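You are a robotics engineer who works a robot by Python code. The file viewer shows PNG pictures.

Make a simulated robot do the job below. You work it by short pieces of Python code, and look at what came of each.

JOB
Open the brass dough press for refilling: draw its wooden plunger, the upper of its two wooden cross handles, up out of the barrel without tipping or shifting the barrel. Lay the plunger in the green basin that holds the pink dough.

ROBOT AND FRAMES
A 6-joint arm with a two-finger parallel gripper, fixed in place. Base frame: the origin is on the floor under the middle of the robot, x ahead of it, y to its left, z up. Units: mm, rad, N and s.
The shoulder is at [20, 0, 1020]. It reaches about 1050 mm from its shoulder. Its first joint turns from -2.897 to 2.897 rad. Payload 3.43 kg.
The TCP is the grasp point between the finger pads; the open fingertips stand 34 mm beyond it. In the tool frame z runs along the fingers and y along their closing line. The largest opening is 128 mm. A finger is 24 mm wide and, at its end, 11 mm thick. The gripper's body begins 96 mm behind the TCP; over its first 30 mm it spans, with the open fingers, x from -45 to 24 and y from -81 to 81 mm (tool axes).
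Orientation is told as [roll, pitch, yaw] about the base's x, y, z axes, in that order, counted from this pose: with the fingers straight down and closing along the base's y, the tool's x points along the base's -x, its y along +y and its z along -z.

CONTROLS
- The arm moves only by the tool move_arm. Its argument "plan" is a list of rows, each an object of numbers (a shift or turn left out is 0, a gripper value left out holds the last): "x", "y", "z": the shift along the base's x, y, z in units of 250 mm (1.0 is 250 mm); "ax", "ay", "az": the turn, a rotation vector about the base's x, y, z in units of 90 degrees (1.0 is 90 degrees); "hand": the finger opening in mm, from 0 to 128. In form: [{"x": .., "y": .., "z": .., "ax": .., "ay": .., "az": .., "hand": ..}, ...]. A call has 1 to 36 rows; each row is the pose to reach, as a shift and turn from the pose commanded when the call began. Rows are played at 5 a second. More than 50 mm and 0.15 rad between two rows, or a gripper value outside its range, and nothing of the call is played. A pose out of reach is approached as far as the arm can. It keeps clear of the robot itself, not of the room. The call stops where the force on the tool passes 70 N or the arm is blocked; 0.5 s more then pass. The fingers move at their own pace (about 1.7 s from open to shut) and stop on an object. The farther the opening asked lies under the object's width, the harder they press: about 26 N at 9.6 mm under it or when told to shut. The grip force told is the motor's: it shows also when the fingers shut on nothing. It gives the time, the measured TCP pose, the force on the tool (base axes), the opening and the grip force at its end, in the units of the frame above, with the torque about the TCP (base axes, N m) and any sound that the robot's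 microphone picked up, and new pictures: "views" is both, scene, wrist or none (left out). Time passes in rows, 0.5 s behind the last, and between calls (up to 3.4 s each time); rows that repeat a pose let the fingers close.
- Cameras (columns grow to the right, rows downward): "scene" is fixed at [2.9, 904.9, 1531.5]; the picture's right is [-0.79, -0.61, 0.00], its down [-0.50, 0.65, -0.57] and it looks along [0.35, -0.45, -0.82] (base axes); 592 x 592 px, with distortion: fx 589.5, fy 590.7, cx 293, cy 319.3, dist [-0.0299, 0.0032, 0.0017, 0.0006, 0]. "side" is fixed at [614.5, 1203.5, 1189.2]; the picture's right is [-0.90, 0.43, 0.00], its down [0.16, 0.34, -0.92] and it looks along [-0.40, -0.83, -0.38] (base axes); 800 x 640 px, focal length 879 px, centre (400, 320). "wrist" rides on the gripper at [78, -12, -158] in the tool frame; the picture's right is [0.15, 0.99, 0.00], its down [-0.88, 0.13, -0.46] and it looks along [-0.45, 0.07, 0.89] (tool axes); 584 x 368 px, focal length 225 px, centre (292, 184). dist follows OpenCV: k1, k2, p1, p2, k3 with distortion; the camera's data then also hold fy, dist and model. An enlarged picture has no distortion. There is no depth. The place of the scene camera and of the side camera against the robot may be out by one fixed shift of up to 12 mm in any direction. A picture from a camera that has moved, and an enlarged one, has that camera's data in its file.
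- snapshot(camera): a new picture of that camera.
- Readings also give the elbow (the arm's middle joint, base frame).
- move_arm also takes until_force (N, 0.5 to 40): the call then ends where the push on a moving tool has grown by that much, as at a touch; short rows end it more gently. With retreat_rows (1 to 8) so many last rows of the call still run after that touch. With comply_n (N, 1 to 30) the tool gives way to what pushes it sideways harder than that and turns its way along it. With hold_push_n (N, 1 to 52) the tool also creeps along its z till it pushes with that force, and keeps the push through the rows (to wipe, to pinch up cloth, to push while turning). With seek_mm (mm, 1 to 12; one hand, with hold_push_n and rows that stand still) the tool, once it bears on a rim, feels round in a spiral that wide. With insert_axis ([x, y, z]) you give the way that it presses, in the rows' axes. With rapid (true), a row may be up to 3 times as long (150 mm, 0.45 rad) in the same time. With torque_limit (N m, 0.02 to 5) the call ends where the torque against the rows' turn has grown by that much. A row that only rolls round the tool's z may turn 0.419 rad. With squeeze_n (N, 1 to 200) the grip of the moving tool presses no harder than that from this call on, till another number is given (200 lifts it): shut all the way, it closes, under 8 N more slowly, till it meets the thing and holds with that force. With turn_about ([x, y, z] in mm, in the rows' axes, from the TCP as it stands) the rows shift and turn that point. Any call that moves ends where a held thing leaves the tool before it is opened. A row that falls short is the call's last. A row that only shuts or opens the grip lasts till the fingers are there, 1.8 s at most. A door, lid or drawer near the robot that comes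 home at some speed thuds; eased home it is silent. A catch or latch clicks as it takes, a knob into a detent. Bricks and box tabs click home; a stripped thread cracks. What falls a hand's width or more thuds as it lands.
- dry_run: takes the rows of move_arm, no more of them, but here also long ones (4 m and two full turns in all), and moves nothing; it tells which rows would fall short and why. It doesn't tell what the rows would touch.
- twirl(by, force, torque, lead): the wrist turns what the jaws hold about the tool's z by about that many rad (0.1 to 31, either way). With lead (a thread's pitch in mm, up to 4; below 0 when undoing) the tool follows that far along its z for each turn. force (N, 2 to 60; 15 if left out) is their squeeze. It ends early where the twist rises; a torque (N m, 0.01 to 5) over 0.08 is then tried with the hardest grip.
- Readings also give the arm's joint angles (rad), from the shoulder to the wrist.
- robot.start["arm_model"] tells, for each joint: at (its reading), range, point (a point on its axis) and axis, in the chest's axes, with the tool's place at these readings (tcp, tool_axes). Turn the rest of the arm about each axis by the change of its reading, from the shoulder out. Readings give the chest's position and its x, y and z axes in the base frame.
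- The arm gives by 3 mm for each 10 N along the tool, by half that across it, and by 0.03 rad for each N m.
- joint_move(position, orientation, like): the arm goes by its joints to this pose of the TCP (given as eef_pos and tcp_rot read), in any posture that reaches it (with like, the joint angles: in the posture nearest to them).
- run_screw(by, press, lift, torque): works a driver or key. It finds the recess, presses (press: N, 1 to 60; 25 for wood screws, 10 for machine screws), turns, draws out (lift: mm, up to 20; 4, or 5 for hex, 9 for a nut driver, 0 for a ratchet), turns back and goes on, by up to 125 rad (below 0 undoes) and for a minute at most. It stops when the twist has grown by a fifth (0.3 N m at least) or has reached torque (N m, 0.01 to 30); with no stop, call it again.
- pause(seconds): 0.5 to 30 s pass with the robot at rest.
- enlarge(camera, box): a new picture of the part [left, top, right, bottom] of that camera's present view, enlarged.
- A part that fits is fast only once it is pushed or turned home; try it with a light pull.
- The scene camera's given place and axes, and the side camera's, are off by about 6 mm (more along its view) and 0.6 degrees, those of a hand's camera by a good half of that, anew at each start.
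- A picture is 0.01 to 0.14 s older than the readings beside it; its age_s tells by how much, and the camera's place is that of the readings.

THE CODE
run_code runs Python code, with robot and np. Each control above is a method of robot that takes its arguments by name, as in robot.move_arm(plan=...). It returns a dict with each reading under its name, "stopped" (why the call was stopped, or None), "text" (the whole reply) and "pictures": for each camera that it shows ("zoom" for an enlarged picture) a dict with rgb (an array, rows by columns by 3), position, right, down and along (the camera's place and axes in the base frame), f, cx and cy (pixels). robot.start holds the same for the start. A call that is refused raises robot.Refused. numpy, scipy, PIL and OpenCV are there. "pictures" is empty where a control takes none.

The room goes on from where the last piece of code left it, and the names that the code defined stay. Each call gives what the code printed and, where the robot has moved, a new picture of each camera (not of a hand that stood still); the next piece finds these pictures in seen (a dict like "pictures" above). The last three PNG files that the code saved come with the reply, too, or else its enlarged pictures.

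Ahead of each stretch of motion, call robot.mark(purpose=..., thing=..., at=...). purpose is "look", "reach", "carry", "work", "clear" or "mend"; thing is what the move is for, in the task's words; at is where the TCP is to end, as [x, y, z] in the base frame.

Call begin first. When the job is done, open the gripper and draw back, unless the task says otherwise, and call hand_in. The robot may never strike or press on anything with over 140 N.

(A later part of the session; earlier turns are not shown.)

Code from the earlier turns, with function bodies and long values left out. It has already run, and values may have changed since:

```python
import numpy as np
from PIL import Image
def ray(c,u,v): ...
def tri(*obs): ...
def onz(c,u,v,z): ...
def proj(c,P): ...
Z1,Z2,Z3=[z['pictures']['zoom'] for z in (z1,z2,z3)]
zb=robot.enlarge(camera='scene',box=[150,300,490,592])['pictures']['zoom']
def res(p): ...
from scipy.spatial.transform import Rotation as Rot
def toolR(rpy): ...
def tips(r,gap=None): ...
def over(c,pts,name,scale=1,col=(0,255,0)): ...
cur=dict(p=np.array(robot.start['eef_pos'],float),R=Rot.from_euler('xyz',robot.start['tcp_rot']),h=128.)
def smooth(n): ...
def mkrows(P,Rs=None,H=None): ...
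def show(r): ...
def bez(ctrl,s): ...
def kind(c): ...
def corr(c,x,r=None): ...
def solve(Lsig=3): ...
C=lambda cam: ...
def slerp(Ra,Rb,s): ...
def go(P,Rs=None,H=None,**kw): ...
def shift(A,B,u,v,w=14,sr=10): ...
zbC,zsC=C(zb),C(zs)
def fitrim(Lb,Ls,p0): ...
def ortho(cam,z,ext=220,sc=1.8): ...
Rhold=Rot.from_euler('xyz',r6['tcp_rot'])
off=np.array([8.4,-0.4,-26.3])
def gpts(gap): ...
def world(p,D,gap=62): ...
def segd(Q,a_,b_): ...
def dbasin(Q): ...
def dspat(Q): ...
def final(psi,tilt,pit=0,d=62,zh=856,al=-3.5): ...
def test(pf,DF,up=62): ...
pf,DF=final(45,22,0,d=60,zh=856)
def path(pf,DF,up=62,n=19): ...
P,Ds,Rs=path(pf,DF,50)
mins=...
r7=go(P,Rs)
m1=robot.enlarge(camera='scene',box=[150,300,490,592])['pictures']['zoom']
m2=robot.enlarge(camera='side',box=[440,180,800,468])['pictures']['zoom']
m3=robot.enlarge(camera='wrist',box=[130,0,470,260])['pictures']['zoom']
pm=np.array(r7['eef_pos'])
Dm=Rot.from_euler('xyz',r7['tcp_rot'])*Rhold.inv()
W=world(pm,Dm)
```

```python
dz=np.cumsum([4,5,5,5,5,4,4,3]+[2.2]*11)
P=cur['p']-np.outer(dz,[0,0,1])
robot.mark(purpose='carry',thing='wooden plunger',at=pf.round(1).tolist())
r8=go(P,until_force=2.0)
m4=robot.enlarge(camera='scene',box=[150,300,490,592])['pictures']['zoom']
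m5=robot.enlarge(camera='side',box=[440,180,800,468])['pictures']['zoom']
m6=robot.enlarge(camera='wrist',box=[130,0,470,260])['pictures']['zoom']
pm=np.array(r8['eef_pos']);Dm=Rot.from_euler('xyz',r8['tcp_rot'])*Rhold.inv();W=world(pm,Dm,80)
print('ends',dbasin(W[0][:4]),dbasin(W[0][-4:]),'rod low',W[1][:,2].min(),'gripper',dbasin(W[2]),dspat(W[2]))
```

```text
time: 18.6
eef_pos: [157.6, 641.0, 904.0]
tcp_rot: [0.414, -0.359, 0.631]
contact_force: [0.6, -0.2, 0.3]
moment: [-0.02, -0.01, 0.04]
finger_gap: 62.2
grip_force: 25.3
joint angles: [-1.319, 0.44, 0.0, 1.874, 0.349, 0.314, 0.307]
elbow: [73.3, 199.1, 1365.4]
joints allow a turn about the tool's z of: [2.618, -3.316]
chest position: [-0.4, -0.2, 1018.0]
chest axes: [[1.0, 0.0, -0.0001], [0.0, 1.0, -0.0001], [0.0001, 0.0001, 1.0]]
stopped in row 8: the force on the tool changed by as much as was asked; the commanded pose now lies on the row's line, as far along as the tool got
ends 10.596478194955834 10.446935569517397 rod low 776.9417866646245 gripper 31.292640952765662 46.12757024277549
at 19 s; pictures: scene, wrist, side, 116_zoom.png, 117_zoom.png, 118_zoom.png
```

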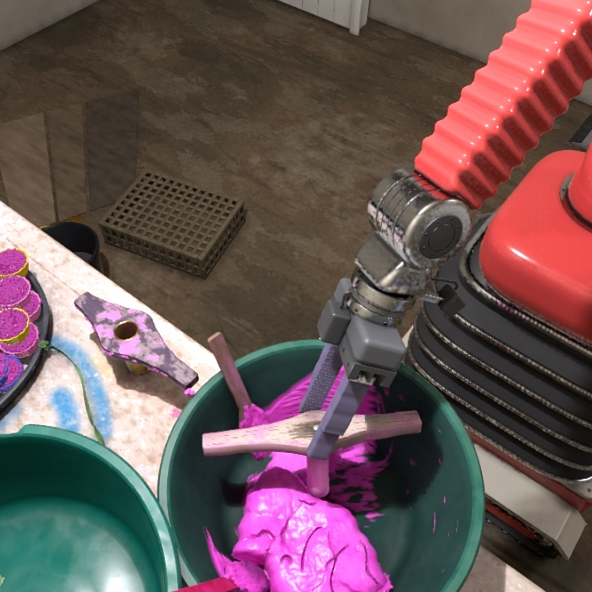

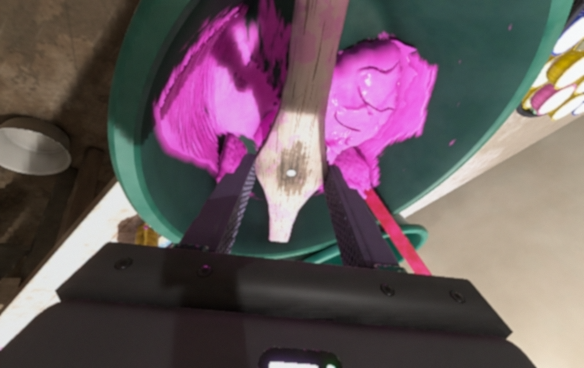

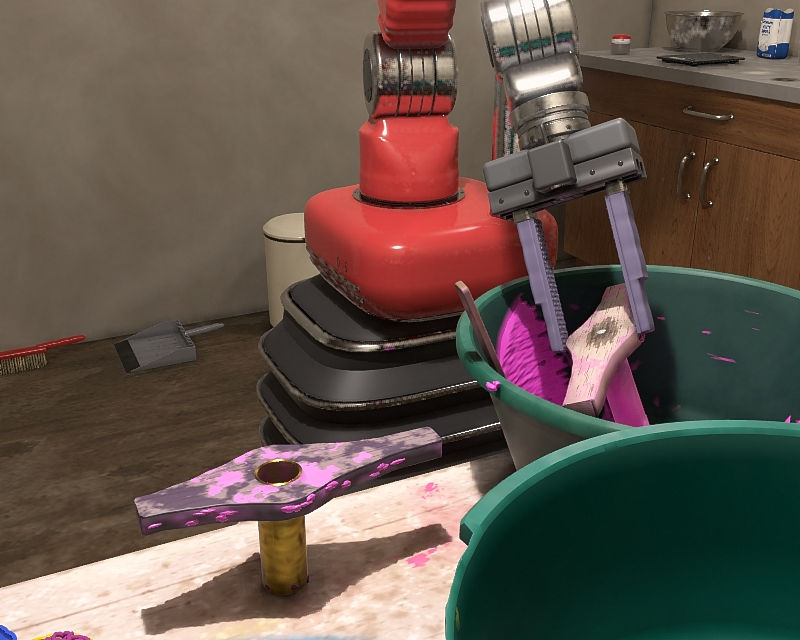

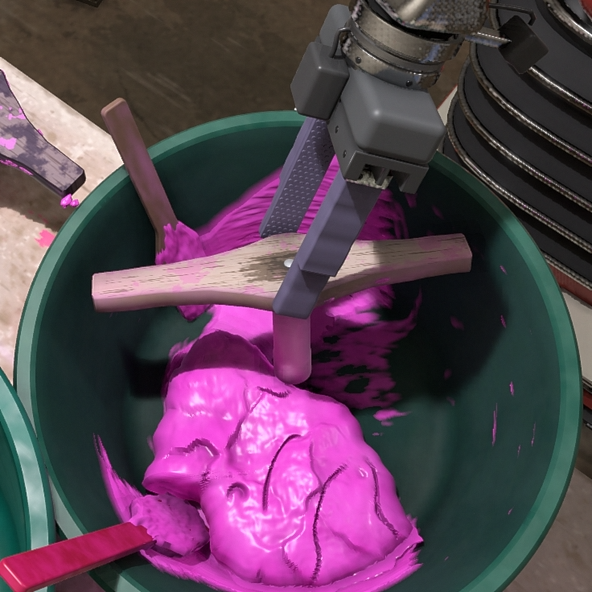

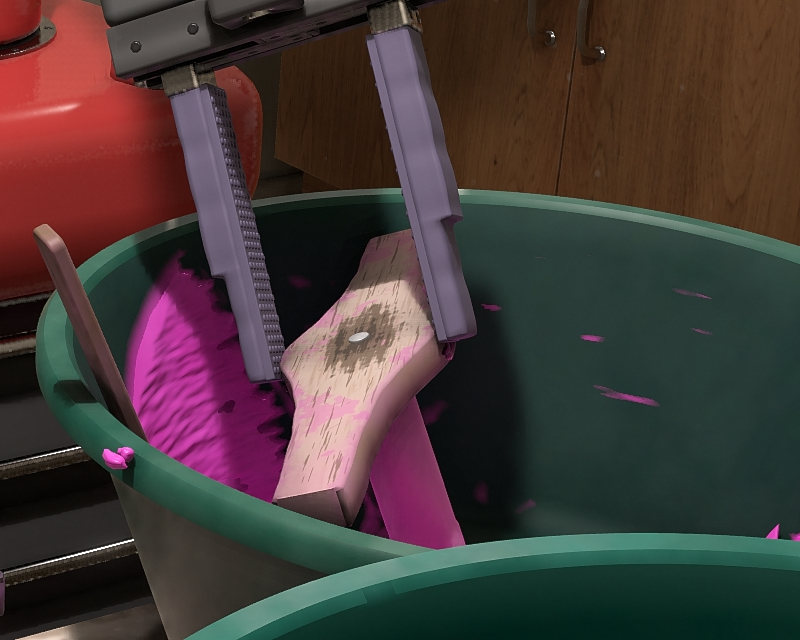

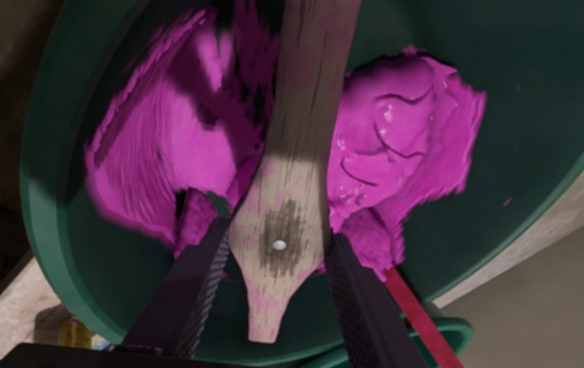

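```python
print('B0',tri((C(zb),298,436),(C(m3),360,112),(C(m6),375,122)))
print('B1',tri((C(zb),266,506),(C(m3),409,140),(C(m6),423,156)))
print('C0',tri((C(zb),344,467),(C(m3),359,89),(C(m6),374,100)))
print('tip centre',pm+Dm.apply(off+[0,0,-105]));print(W[1][7::8].round(0))
n1=robot.enlarge(camera='scene',box=[268,450,368,550])['pictures']['zoom']
n2=robot.enlarge(camera='wrist',box=[200,60,380,174])['pictures']['zoom']
Image.fromarray(n1['rgb']).save('a.png')
over(C(n2),W[1][7::8],'b.png',2)
im=ortho(C(zb),765,ext=110,sc=3.6);im.save('c.png')
```

```text
B0 (array([ 70.3, 714.9, 794.2]), [24.5, 11.1, 13.5])
B1 (array([ 52.8, 766.8, 811.8]), [30.1, 16.1, 14.0])
C0 (array([ 50.7, 710.5, 773.6]), [7.7, 3.4, 4.4])
tip centre [128.89  681.675 782.215]
[[139. 692. 782.]
 [133. 695. 785.]
 [126. 695. 787.]
 [120. 691. 787.]
 [116. 685. 787.]
 [116. 678. 785.]
 [119. 672. 782.]
 [125. 669. 780.]
 [132. 669. 778.]
 [138. 672. 777.]
 [142. 679. 778.]
 [142. 686. 780.]]
at 19 s; pictures: a.png, b.png, c.png
```

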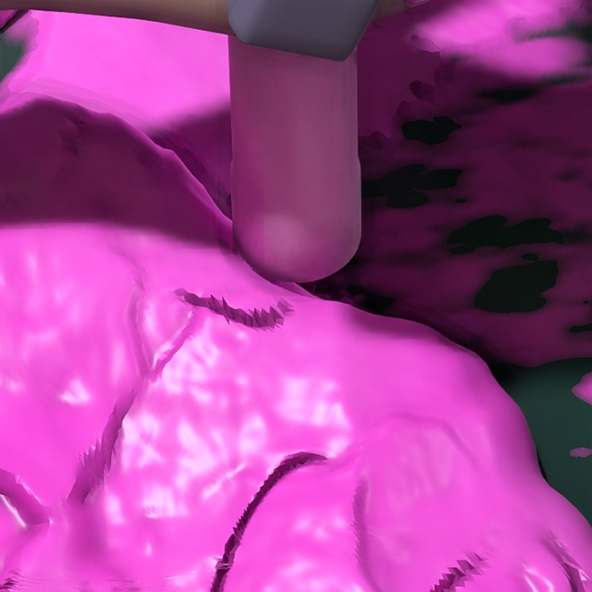

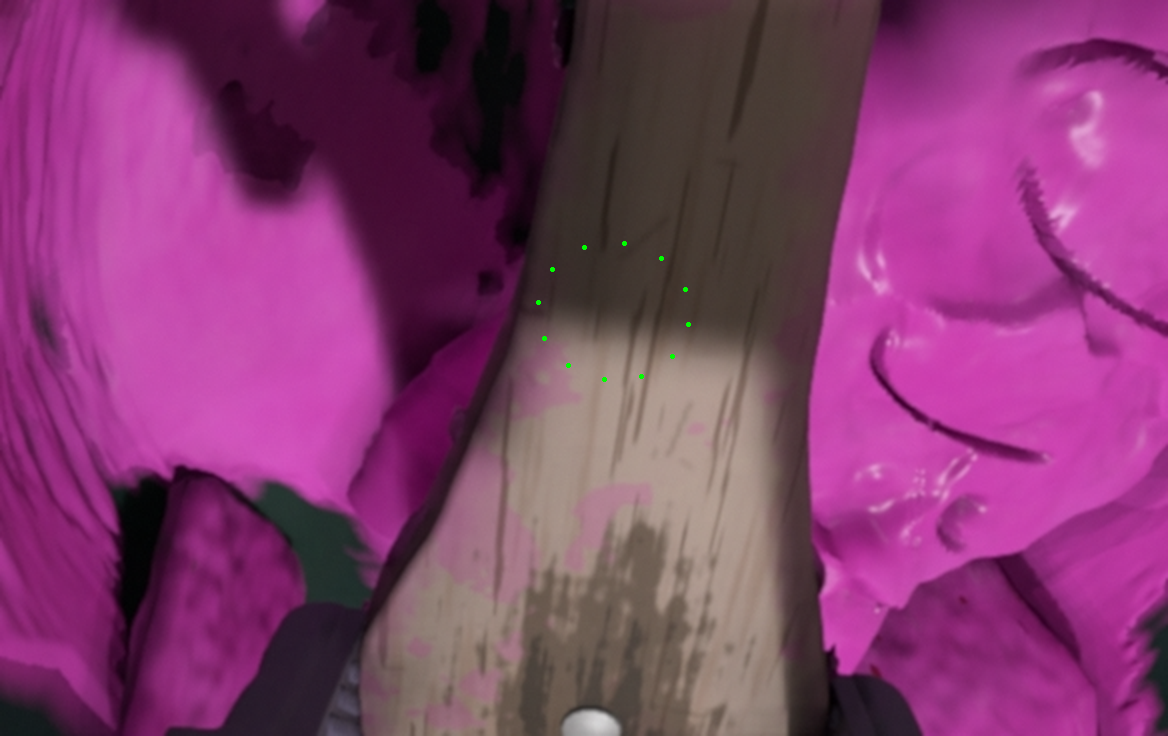

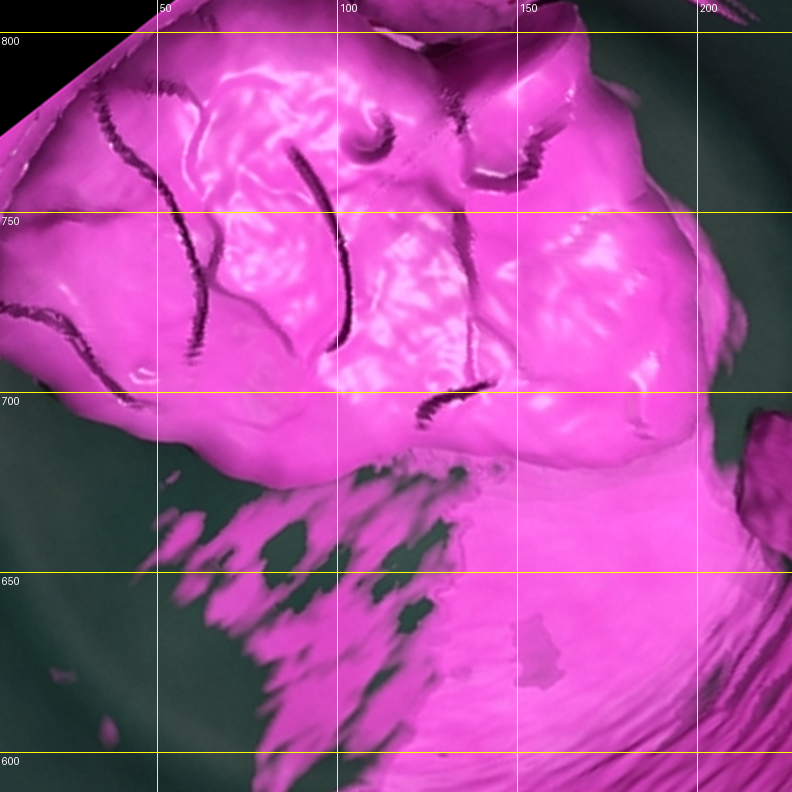

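```python
print('B0',tri((C(zb),298,436),(C(n2),444.5,166.5)),'B1',tri((C(zb),266,506),(C(n2),522.5,229.5)))
for tl,pit,d,al in [(16,6,61,-7),(16,6,63,-8),(17,7,63,-8),(17,8,63,-9),(18,8,63,-9)]:
    p,D=final(45,tl,pit,d=d,zh=857,al=al);W=world(p,D,82)
    p=p+[0,0,753-W[1][:,2].min()];W=world(p,D,82)
    print(tl,pit,d,al,p.round(1),'tip',(p+D.apply(off+[0,0,-105])).round(0),'ends',round(dbasin(W[0][:4]),1),round(dbasin(W[0][-4:]),1),'top',W[0][:,2].max().round(0),'spat',[round(dspat(q)) for q in W],'grip',round(dbasin(W[2])))
print(r8['stopped'],cur['p'])
```

```text
B0 (array([ 93.5, 720.1, 793.1]), [0.8, 0.8]) B1 (array([ 82.9, 772.2, 799.7]), [0.3, 0.3])
16 6 61 -7 [155.4 642.1 883.5] tip [126. 664. 757.] ends 1.7 5.4 top 873.0 spat [24, 56, 43] grip 28
16 6 63 -8 [156.1 640.  883.5] tip [127. 662. 757.] ends 0.1 5.3 top 873.0 spat [22, 56, 44] grip 26
17 7 63 -8 [156.8 640.  883.1] tip [125. 661. 757.] ends 0.1 5.4 top 875.0 spat [23, 58, 44] grip 25
17 8 63 -9 [156.5 639.6 883.1] tip [123. 659. 757.] ends 0.3 6.3 top 877.0 spat [23, 59, 44] grip 25
18 8 63 -9 [156.8 639.3 882.6] tip [121. 661. 758.] ends 0.5 6.5 top 877.0 spat [23, 60, 44] grip 24
stopped in row 8: the force on the tool changed by as much as was asked; the commanded pose now lies on the row's line, as far along as the tool got [157.6 641.  904. ]
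at 19 s; pictures: none, as the robot has not moved
```

```python
pf2,D2=final(45,17,7,d=60.5,zh=857,al=-9.5);W=world(pf2,D2,82);pf2=pf2+[0,0,753-W[1][:,2].min()]
W=world(pf2,D2,82);print(pf2,dbasin(W[0][:4]),dbasin(W[0][-4:]))
R2=D2*Rhold
n=15
u=np.minimum(1,np.arange(1,n+1)/5);u=u*u*(3-2*u)
zz=cur['p'][2]-np.cumsum([0.3,1,2,3,3,3,2.5,2,2,2,1.5,1.5,1.5,1.5,1.5])
P=cur['p']+np.outer(u,pf2-cur['p']);P[:,2]=zz
robot.mark(purpose='carry',thing='wooden plunger',at=pf2.round(1).tolist())
r9=go(P,slerp(cur['R'],R2,u),until_force=2.5)
m4=robot.enlarge(camera='scene',box=[150,300,490,592])['pictures']['zoom']
m5=robot.enlarge(camera='side',box=[440,180,800,468])['pictures']['zoom']
m6=robot.enlarge(camera='wrist',box=[130,0,470,260])['pictures']['zoom']
pm=np.array(r9['eef_pos']);Dm=Rot.from_euler('xyz',r9['tcp_rot'])*Rhold.inv();W=world(pm,Dm,80)
print('ends',dbasin(W[0][:4]),dbasin(W[0][-4:]),'rod low',W[1][:,2].min(),'gripper',dbasin(W[2]),dspat(W[2]))
```

```text
[153.99  640.693 883.083] 0.020311094081179235 7.8116538255126455
time: 21.5
eef_pos: [153.9, 641.8, 883.4]
tcp_rot: [0.308, -0.258, 0.709]
contact_force: [0.3, 0.0, 0.4]
moment: [0.0, -0.02, -0.02]
finger_gap: 62.2
grip_force: 24.9
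joint angles: [-1.325, 0.511, 0.0, 1.77, 0.229, 0.485, 0.393]
elbow: [76.5, 222.3, 1346.3]
joints allow a turn about the tool's z of: [2.618, -3.316]
chest position: [-0.4, -0.2, 1018.0]
chest axes: [[1.0, 0.0, -0.0001], [0.0, 1.0, -0.0001], [0.0001, 0.0001, 1.0]]
stopped in row 12: the force on the tool changed by as much as was asked; the commanded pose now lies on the row's line, as far along as the tool got
ends 0.9325375830787568 7.840881718579141 rod low 753.3328005822171 gripper 29.19644413749743 44.72217814611017
at 21 s; pictures: scene, wrist, side, 124_zoom.png, 125_zoom.png, 126_zoom.png
```

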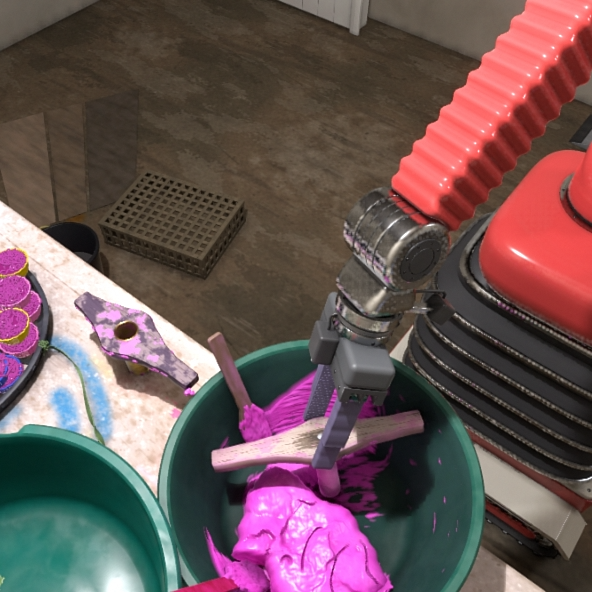

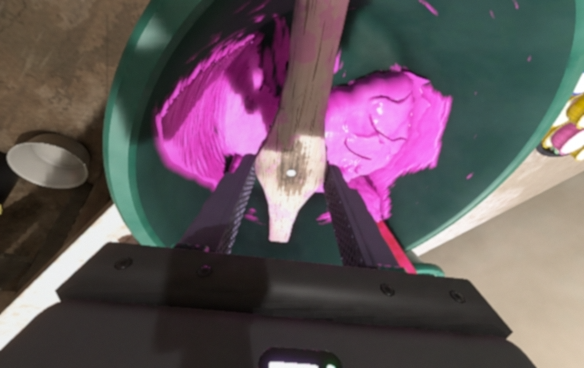

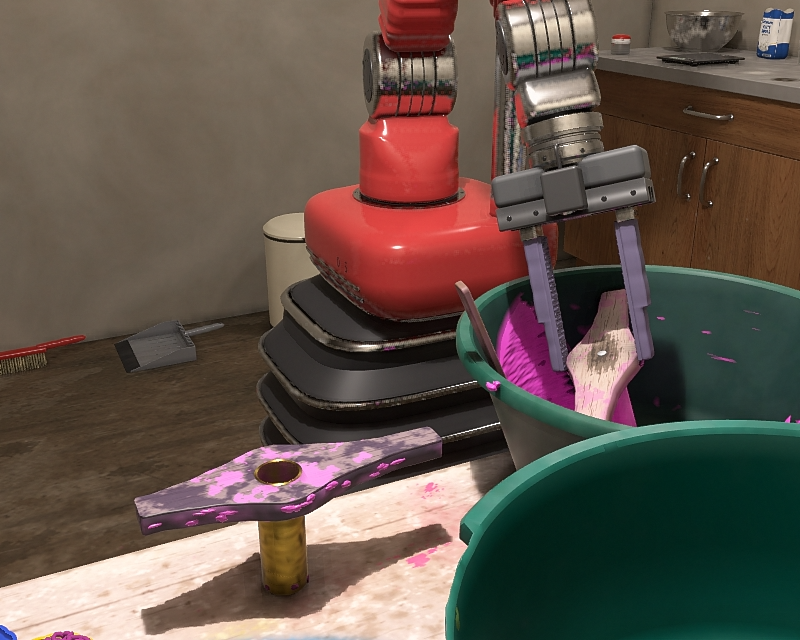

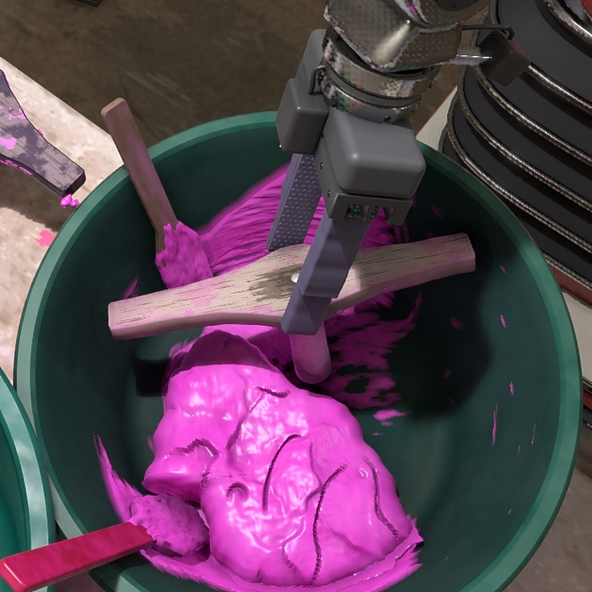

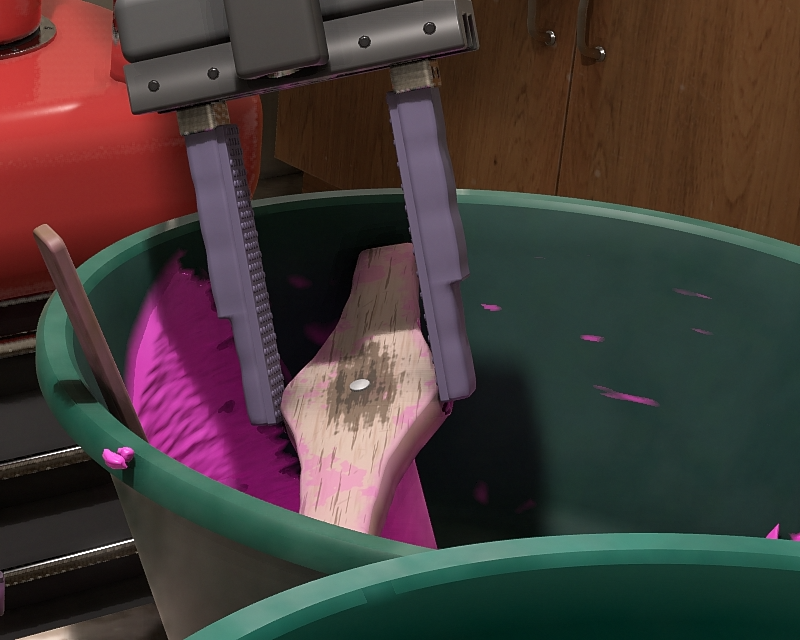

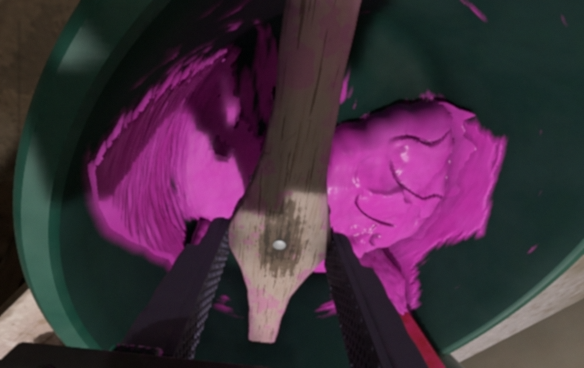

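```python
ax=cur['R'].apply([0,0,1]);p0=cur['p'].copy()
end=p0+ax*60+[10,-15,105]
Pr=bez([p0,p0+ax*55,end],smooth(9))
P=np.vstack([[p0]*5,Pr])
H=[63,67,73,81,88]+[90]*9
print(end,min(dspat(world(p,Dm,90)[2]) for p in P),min(dbasin(world(p,Dm,90)[2]) for p in P))
robot.mark(purpose='clear',thing='wooden plunger',at=end.round(1).tolist())
r10=go(P,None,H)
q1=robot.enlarge(camera='scene',box=[150,300,490,592])['pictures']['zoom']
q2=robot.enlarge(camera='side',box=[440,180,800,468])['pictures']['zoom']
q3=robot.enlarge(camera='side',box=[60,380,460,640])['pictures']['zoom']
for uv in [(190,412),(265,405),(414,536),(471,534),(450,548)]: print('barrel',uv,shift(Z1['rgb'],q3['rgb'],*uv))
for uv in [(113,108),(69,201),(140,535),(30,565),(270,490),(503,320)]: print('basin things',uv,shift(zb['rgb'],q1['rgb'],*uv,w=12,sr=8))
```

```text
[ 164.67   603.496 1043.684] 43.79990635821714 24.246550844585112
time: 25.0
eef_pos: [164.3, 600.8, 1045.4]
tcp_rot: [0.31, -0.262, 0.706]
contact_force: [-0.1, 0.1, 0.2]
moment: [-0.01, -0.03, 0.0]
finger_gap: 89.9
grip_force: 0.0
joint angles: [-1.285, 0.255, 0.0, 1.716, 0.171, 0.796, 0.44]
elbow: [60.0, 134.1, 1392.5]
joints allow a turn about the tool's z of: [2.443, -3.316]
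chest position: [-0.4, -0.2, 1018.0]
chest axes: [[1.0, 0.0, -0.0001], [0.0, 1.0, -0.0001], [0.0001, 0.0001, 1.0]]
barrel (190, 412) (np.float64(-0.0), np.float64(-0.0), 1.0)
barrel (265, 405) (np.float64(-0.0), np.float64(-0.0), 0.92)
barrel (414, 536) (np.float64(0.0), np.float64(-0.0), 0.98)
barrel (471, 534) (np.float64(-0.0), np.float64(-0.1), 0.99)
barrel (450, 548) (np.float64(-0.1), np.float64(-0.1), 0.98)
basin things (113, 108) (np.float64(-0.1), np.float64(-0.1), 1.0)
basin things (69, 201) (np.float64(0.0), np.float64(0.1), 0.99)
basin things (140, 535) (np.float64(-0.1), np.float64(-0.1), 0.99)
basin things (30, 565) (np.float64(0.3), np.float64(-0.9), 0.92)
basin things (270, 490) (np.float64(-0.0), np.float64(0.2), 0.99)
basin things (503, 320) (np.float64(-0.0), np.float64(-0.0), 0.6)
at 25 s; pictures: scene, wrist, side, 130_zoom.png, 131_zoom.png, 132_zoom.png
```

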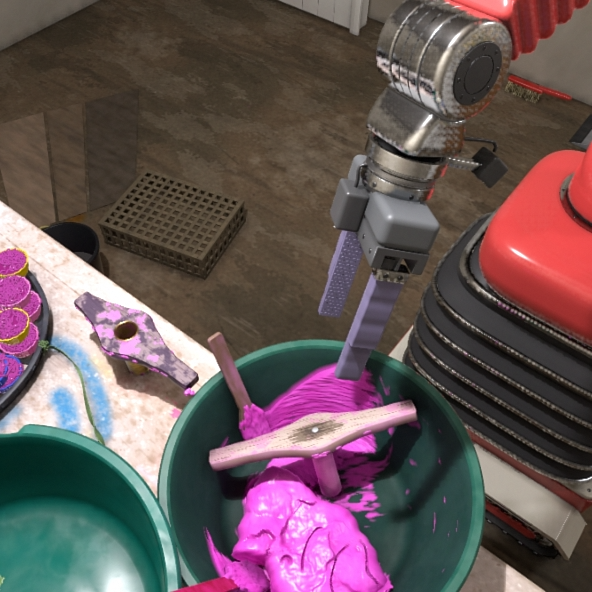

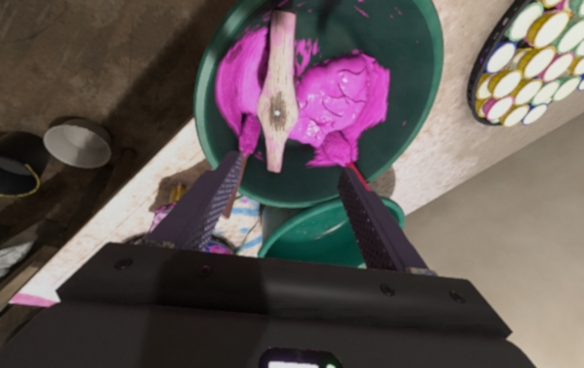

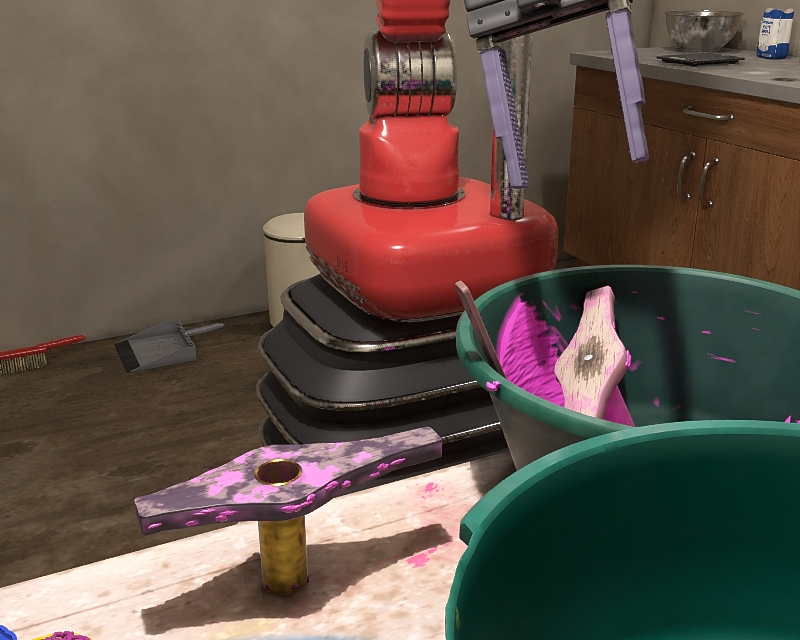

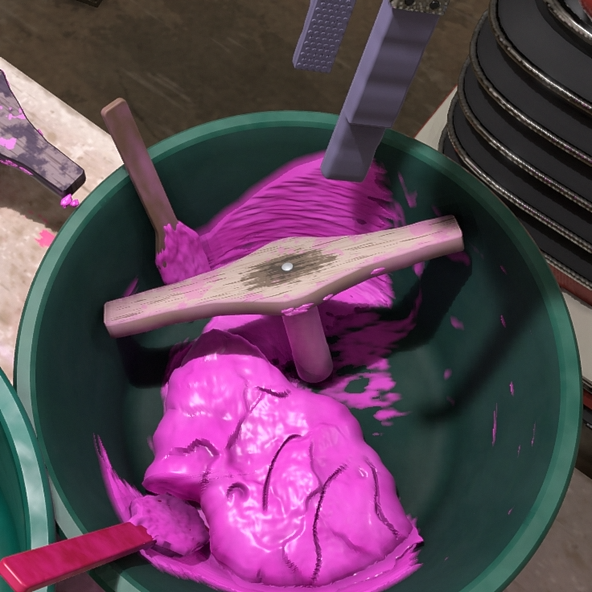

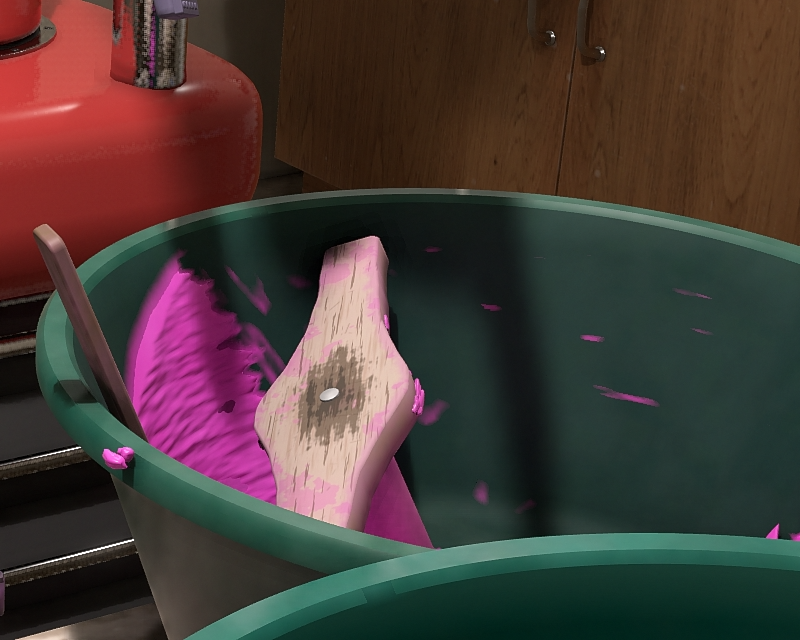

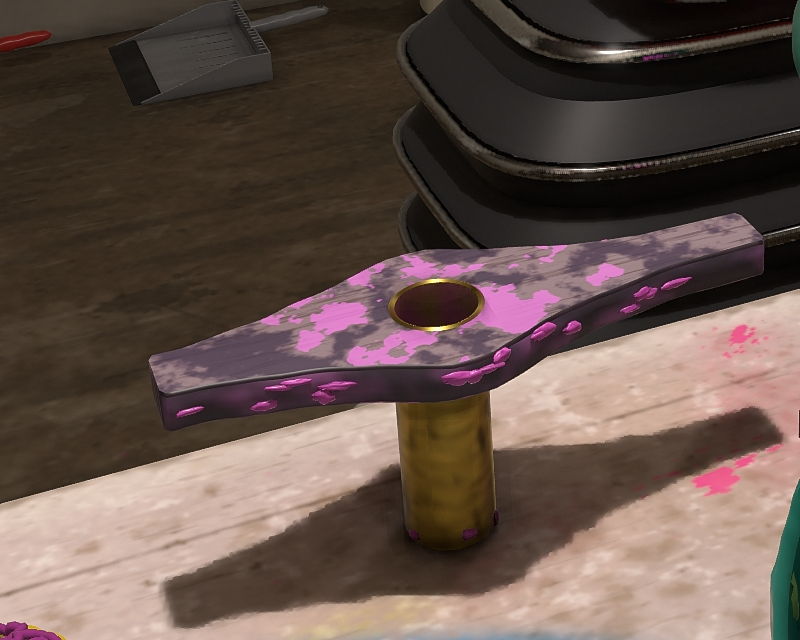

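```python
r11=robot.pause(seconds=2);print(r11['text'])
q4=robot.enlarge(camera='scene',box=[150,300,490,592])['pictures']['zoom']
q5=robot.enlarge(camera='side',box=[440,180,800,468])['pictures']['zoom']
for uv in [(287,267),(115,315),(452,232),(315,372)]: print(uv,shift(q1['rgb'],q4['rgb'],*uv,w=12,sr=8))
print('nail',tri((C(q4),287,267),(C(q5),329,394)),'high end',tri((C(q4),461,233),(C(q5),377,237)))
```

```text
time: 27.0
eef_pos: [164.2, 601.0, 1045.4]
tcp_rot: [0.309, -0.258, 0.707]
contact_force: [-0.8, 0.2, 0.4]
mean force: [-0.21, 0.03, 0.0]
moment: [-0.01, 0.0, -0.02]
finger_gap: 89.9
grip_force: 0.0
joint angles: [-1.286, 0.255, 0.0, 1.716, 0.171, 0.794, 0.44]
elbow: [59.7, 133.2, 1398.1]
chest position: [-0.4, -0.2, 1018.0]
chest axes: [[1.0, 0.0, -0.0001], [0.0, 1.0, -0.0001], [0.0001, 0.0001, 1.0]]
(287, 267) (np.float64(-0.0), np.float64(0.0), 1.0)
(115, 315) (np.float64(-0.1), np.float64(0.0), 1.0)
(452, 232) (np.float64(0.0), np.float64(0.0), 1.0)
(315, 372) (np.float64(-0.0), np.float64(0.0), 1.0)
nail (array([162.2, 646.8, 856.3]), [0.1, 0.1]) high end (array([ 75.4, 561.6, 880.9]), [1.3, 1.3])
at 27 s; pictures: scene, wrist, side, 135_zoom.png, 136_zoom.png
```

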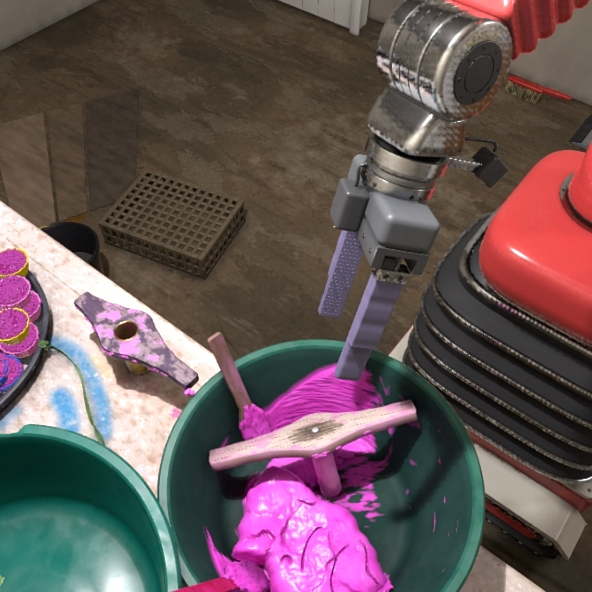

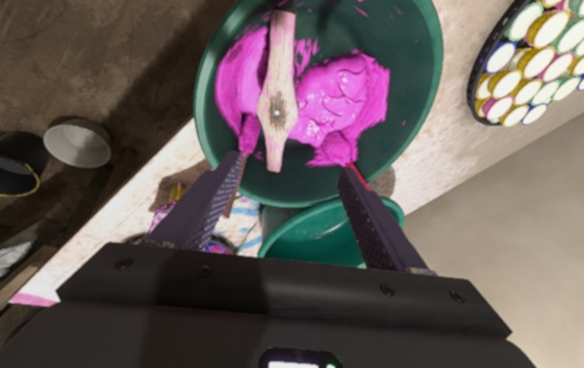

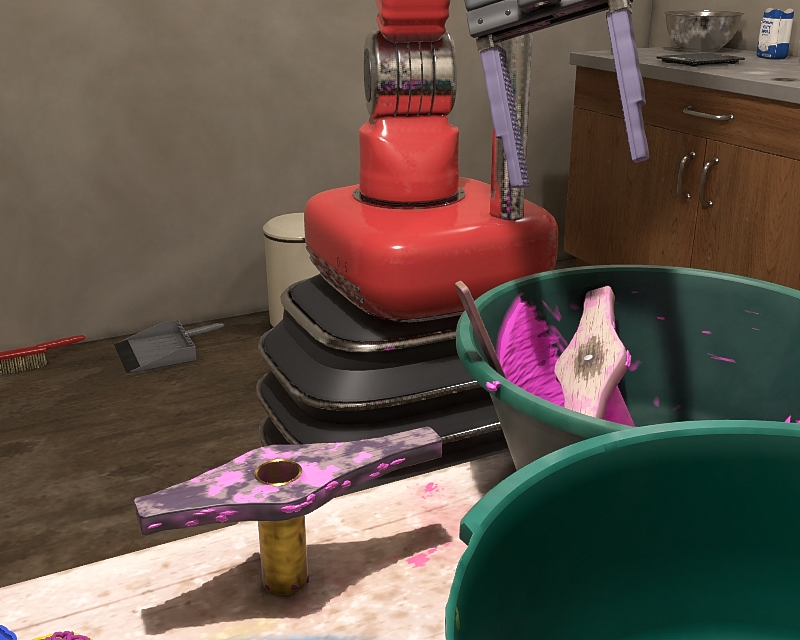

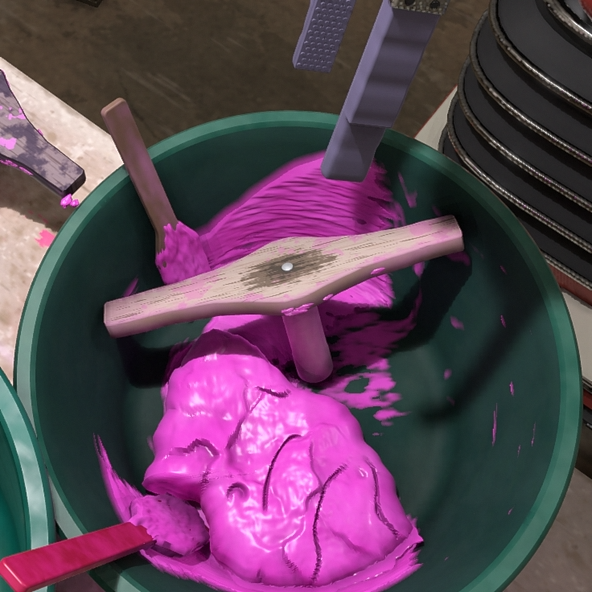

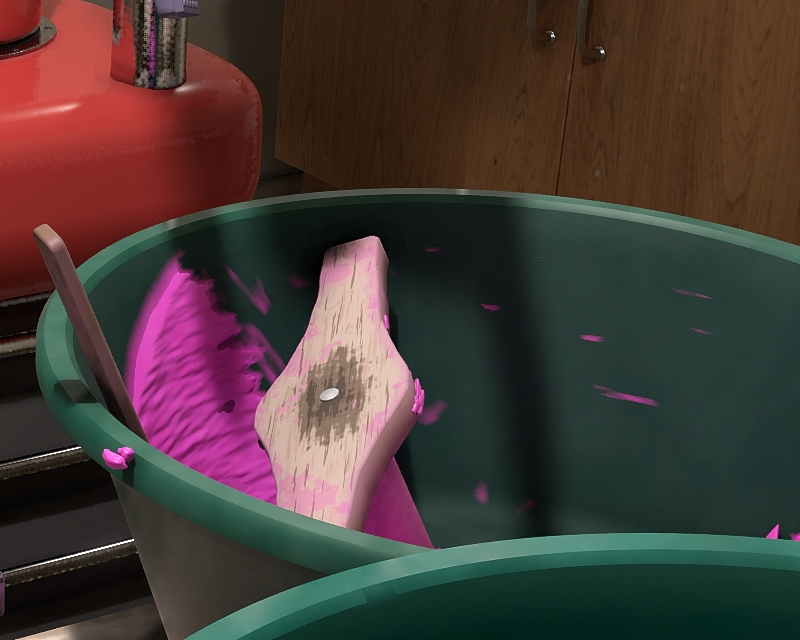

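Request:
hand_in()

```text
Handed in.
```

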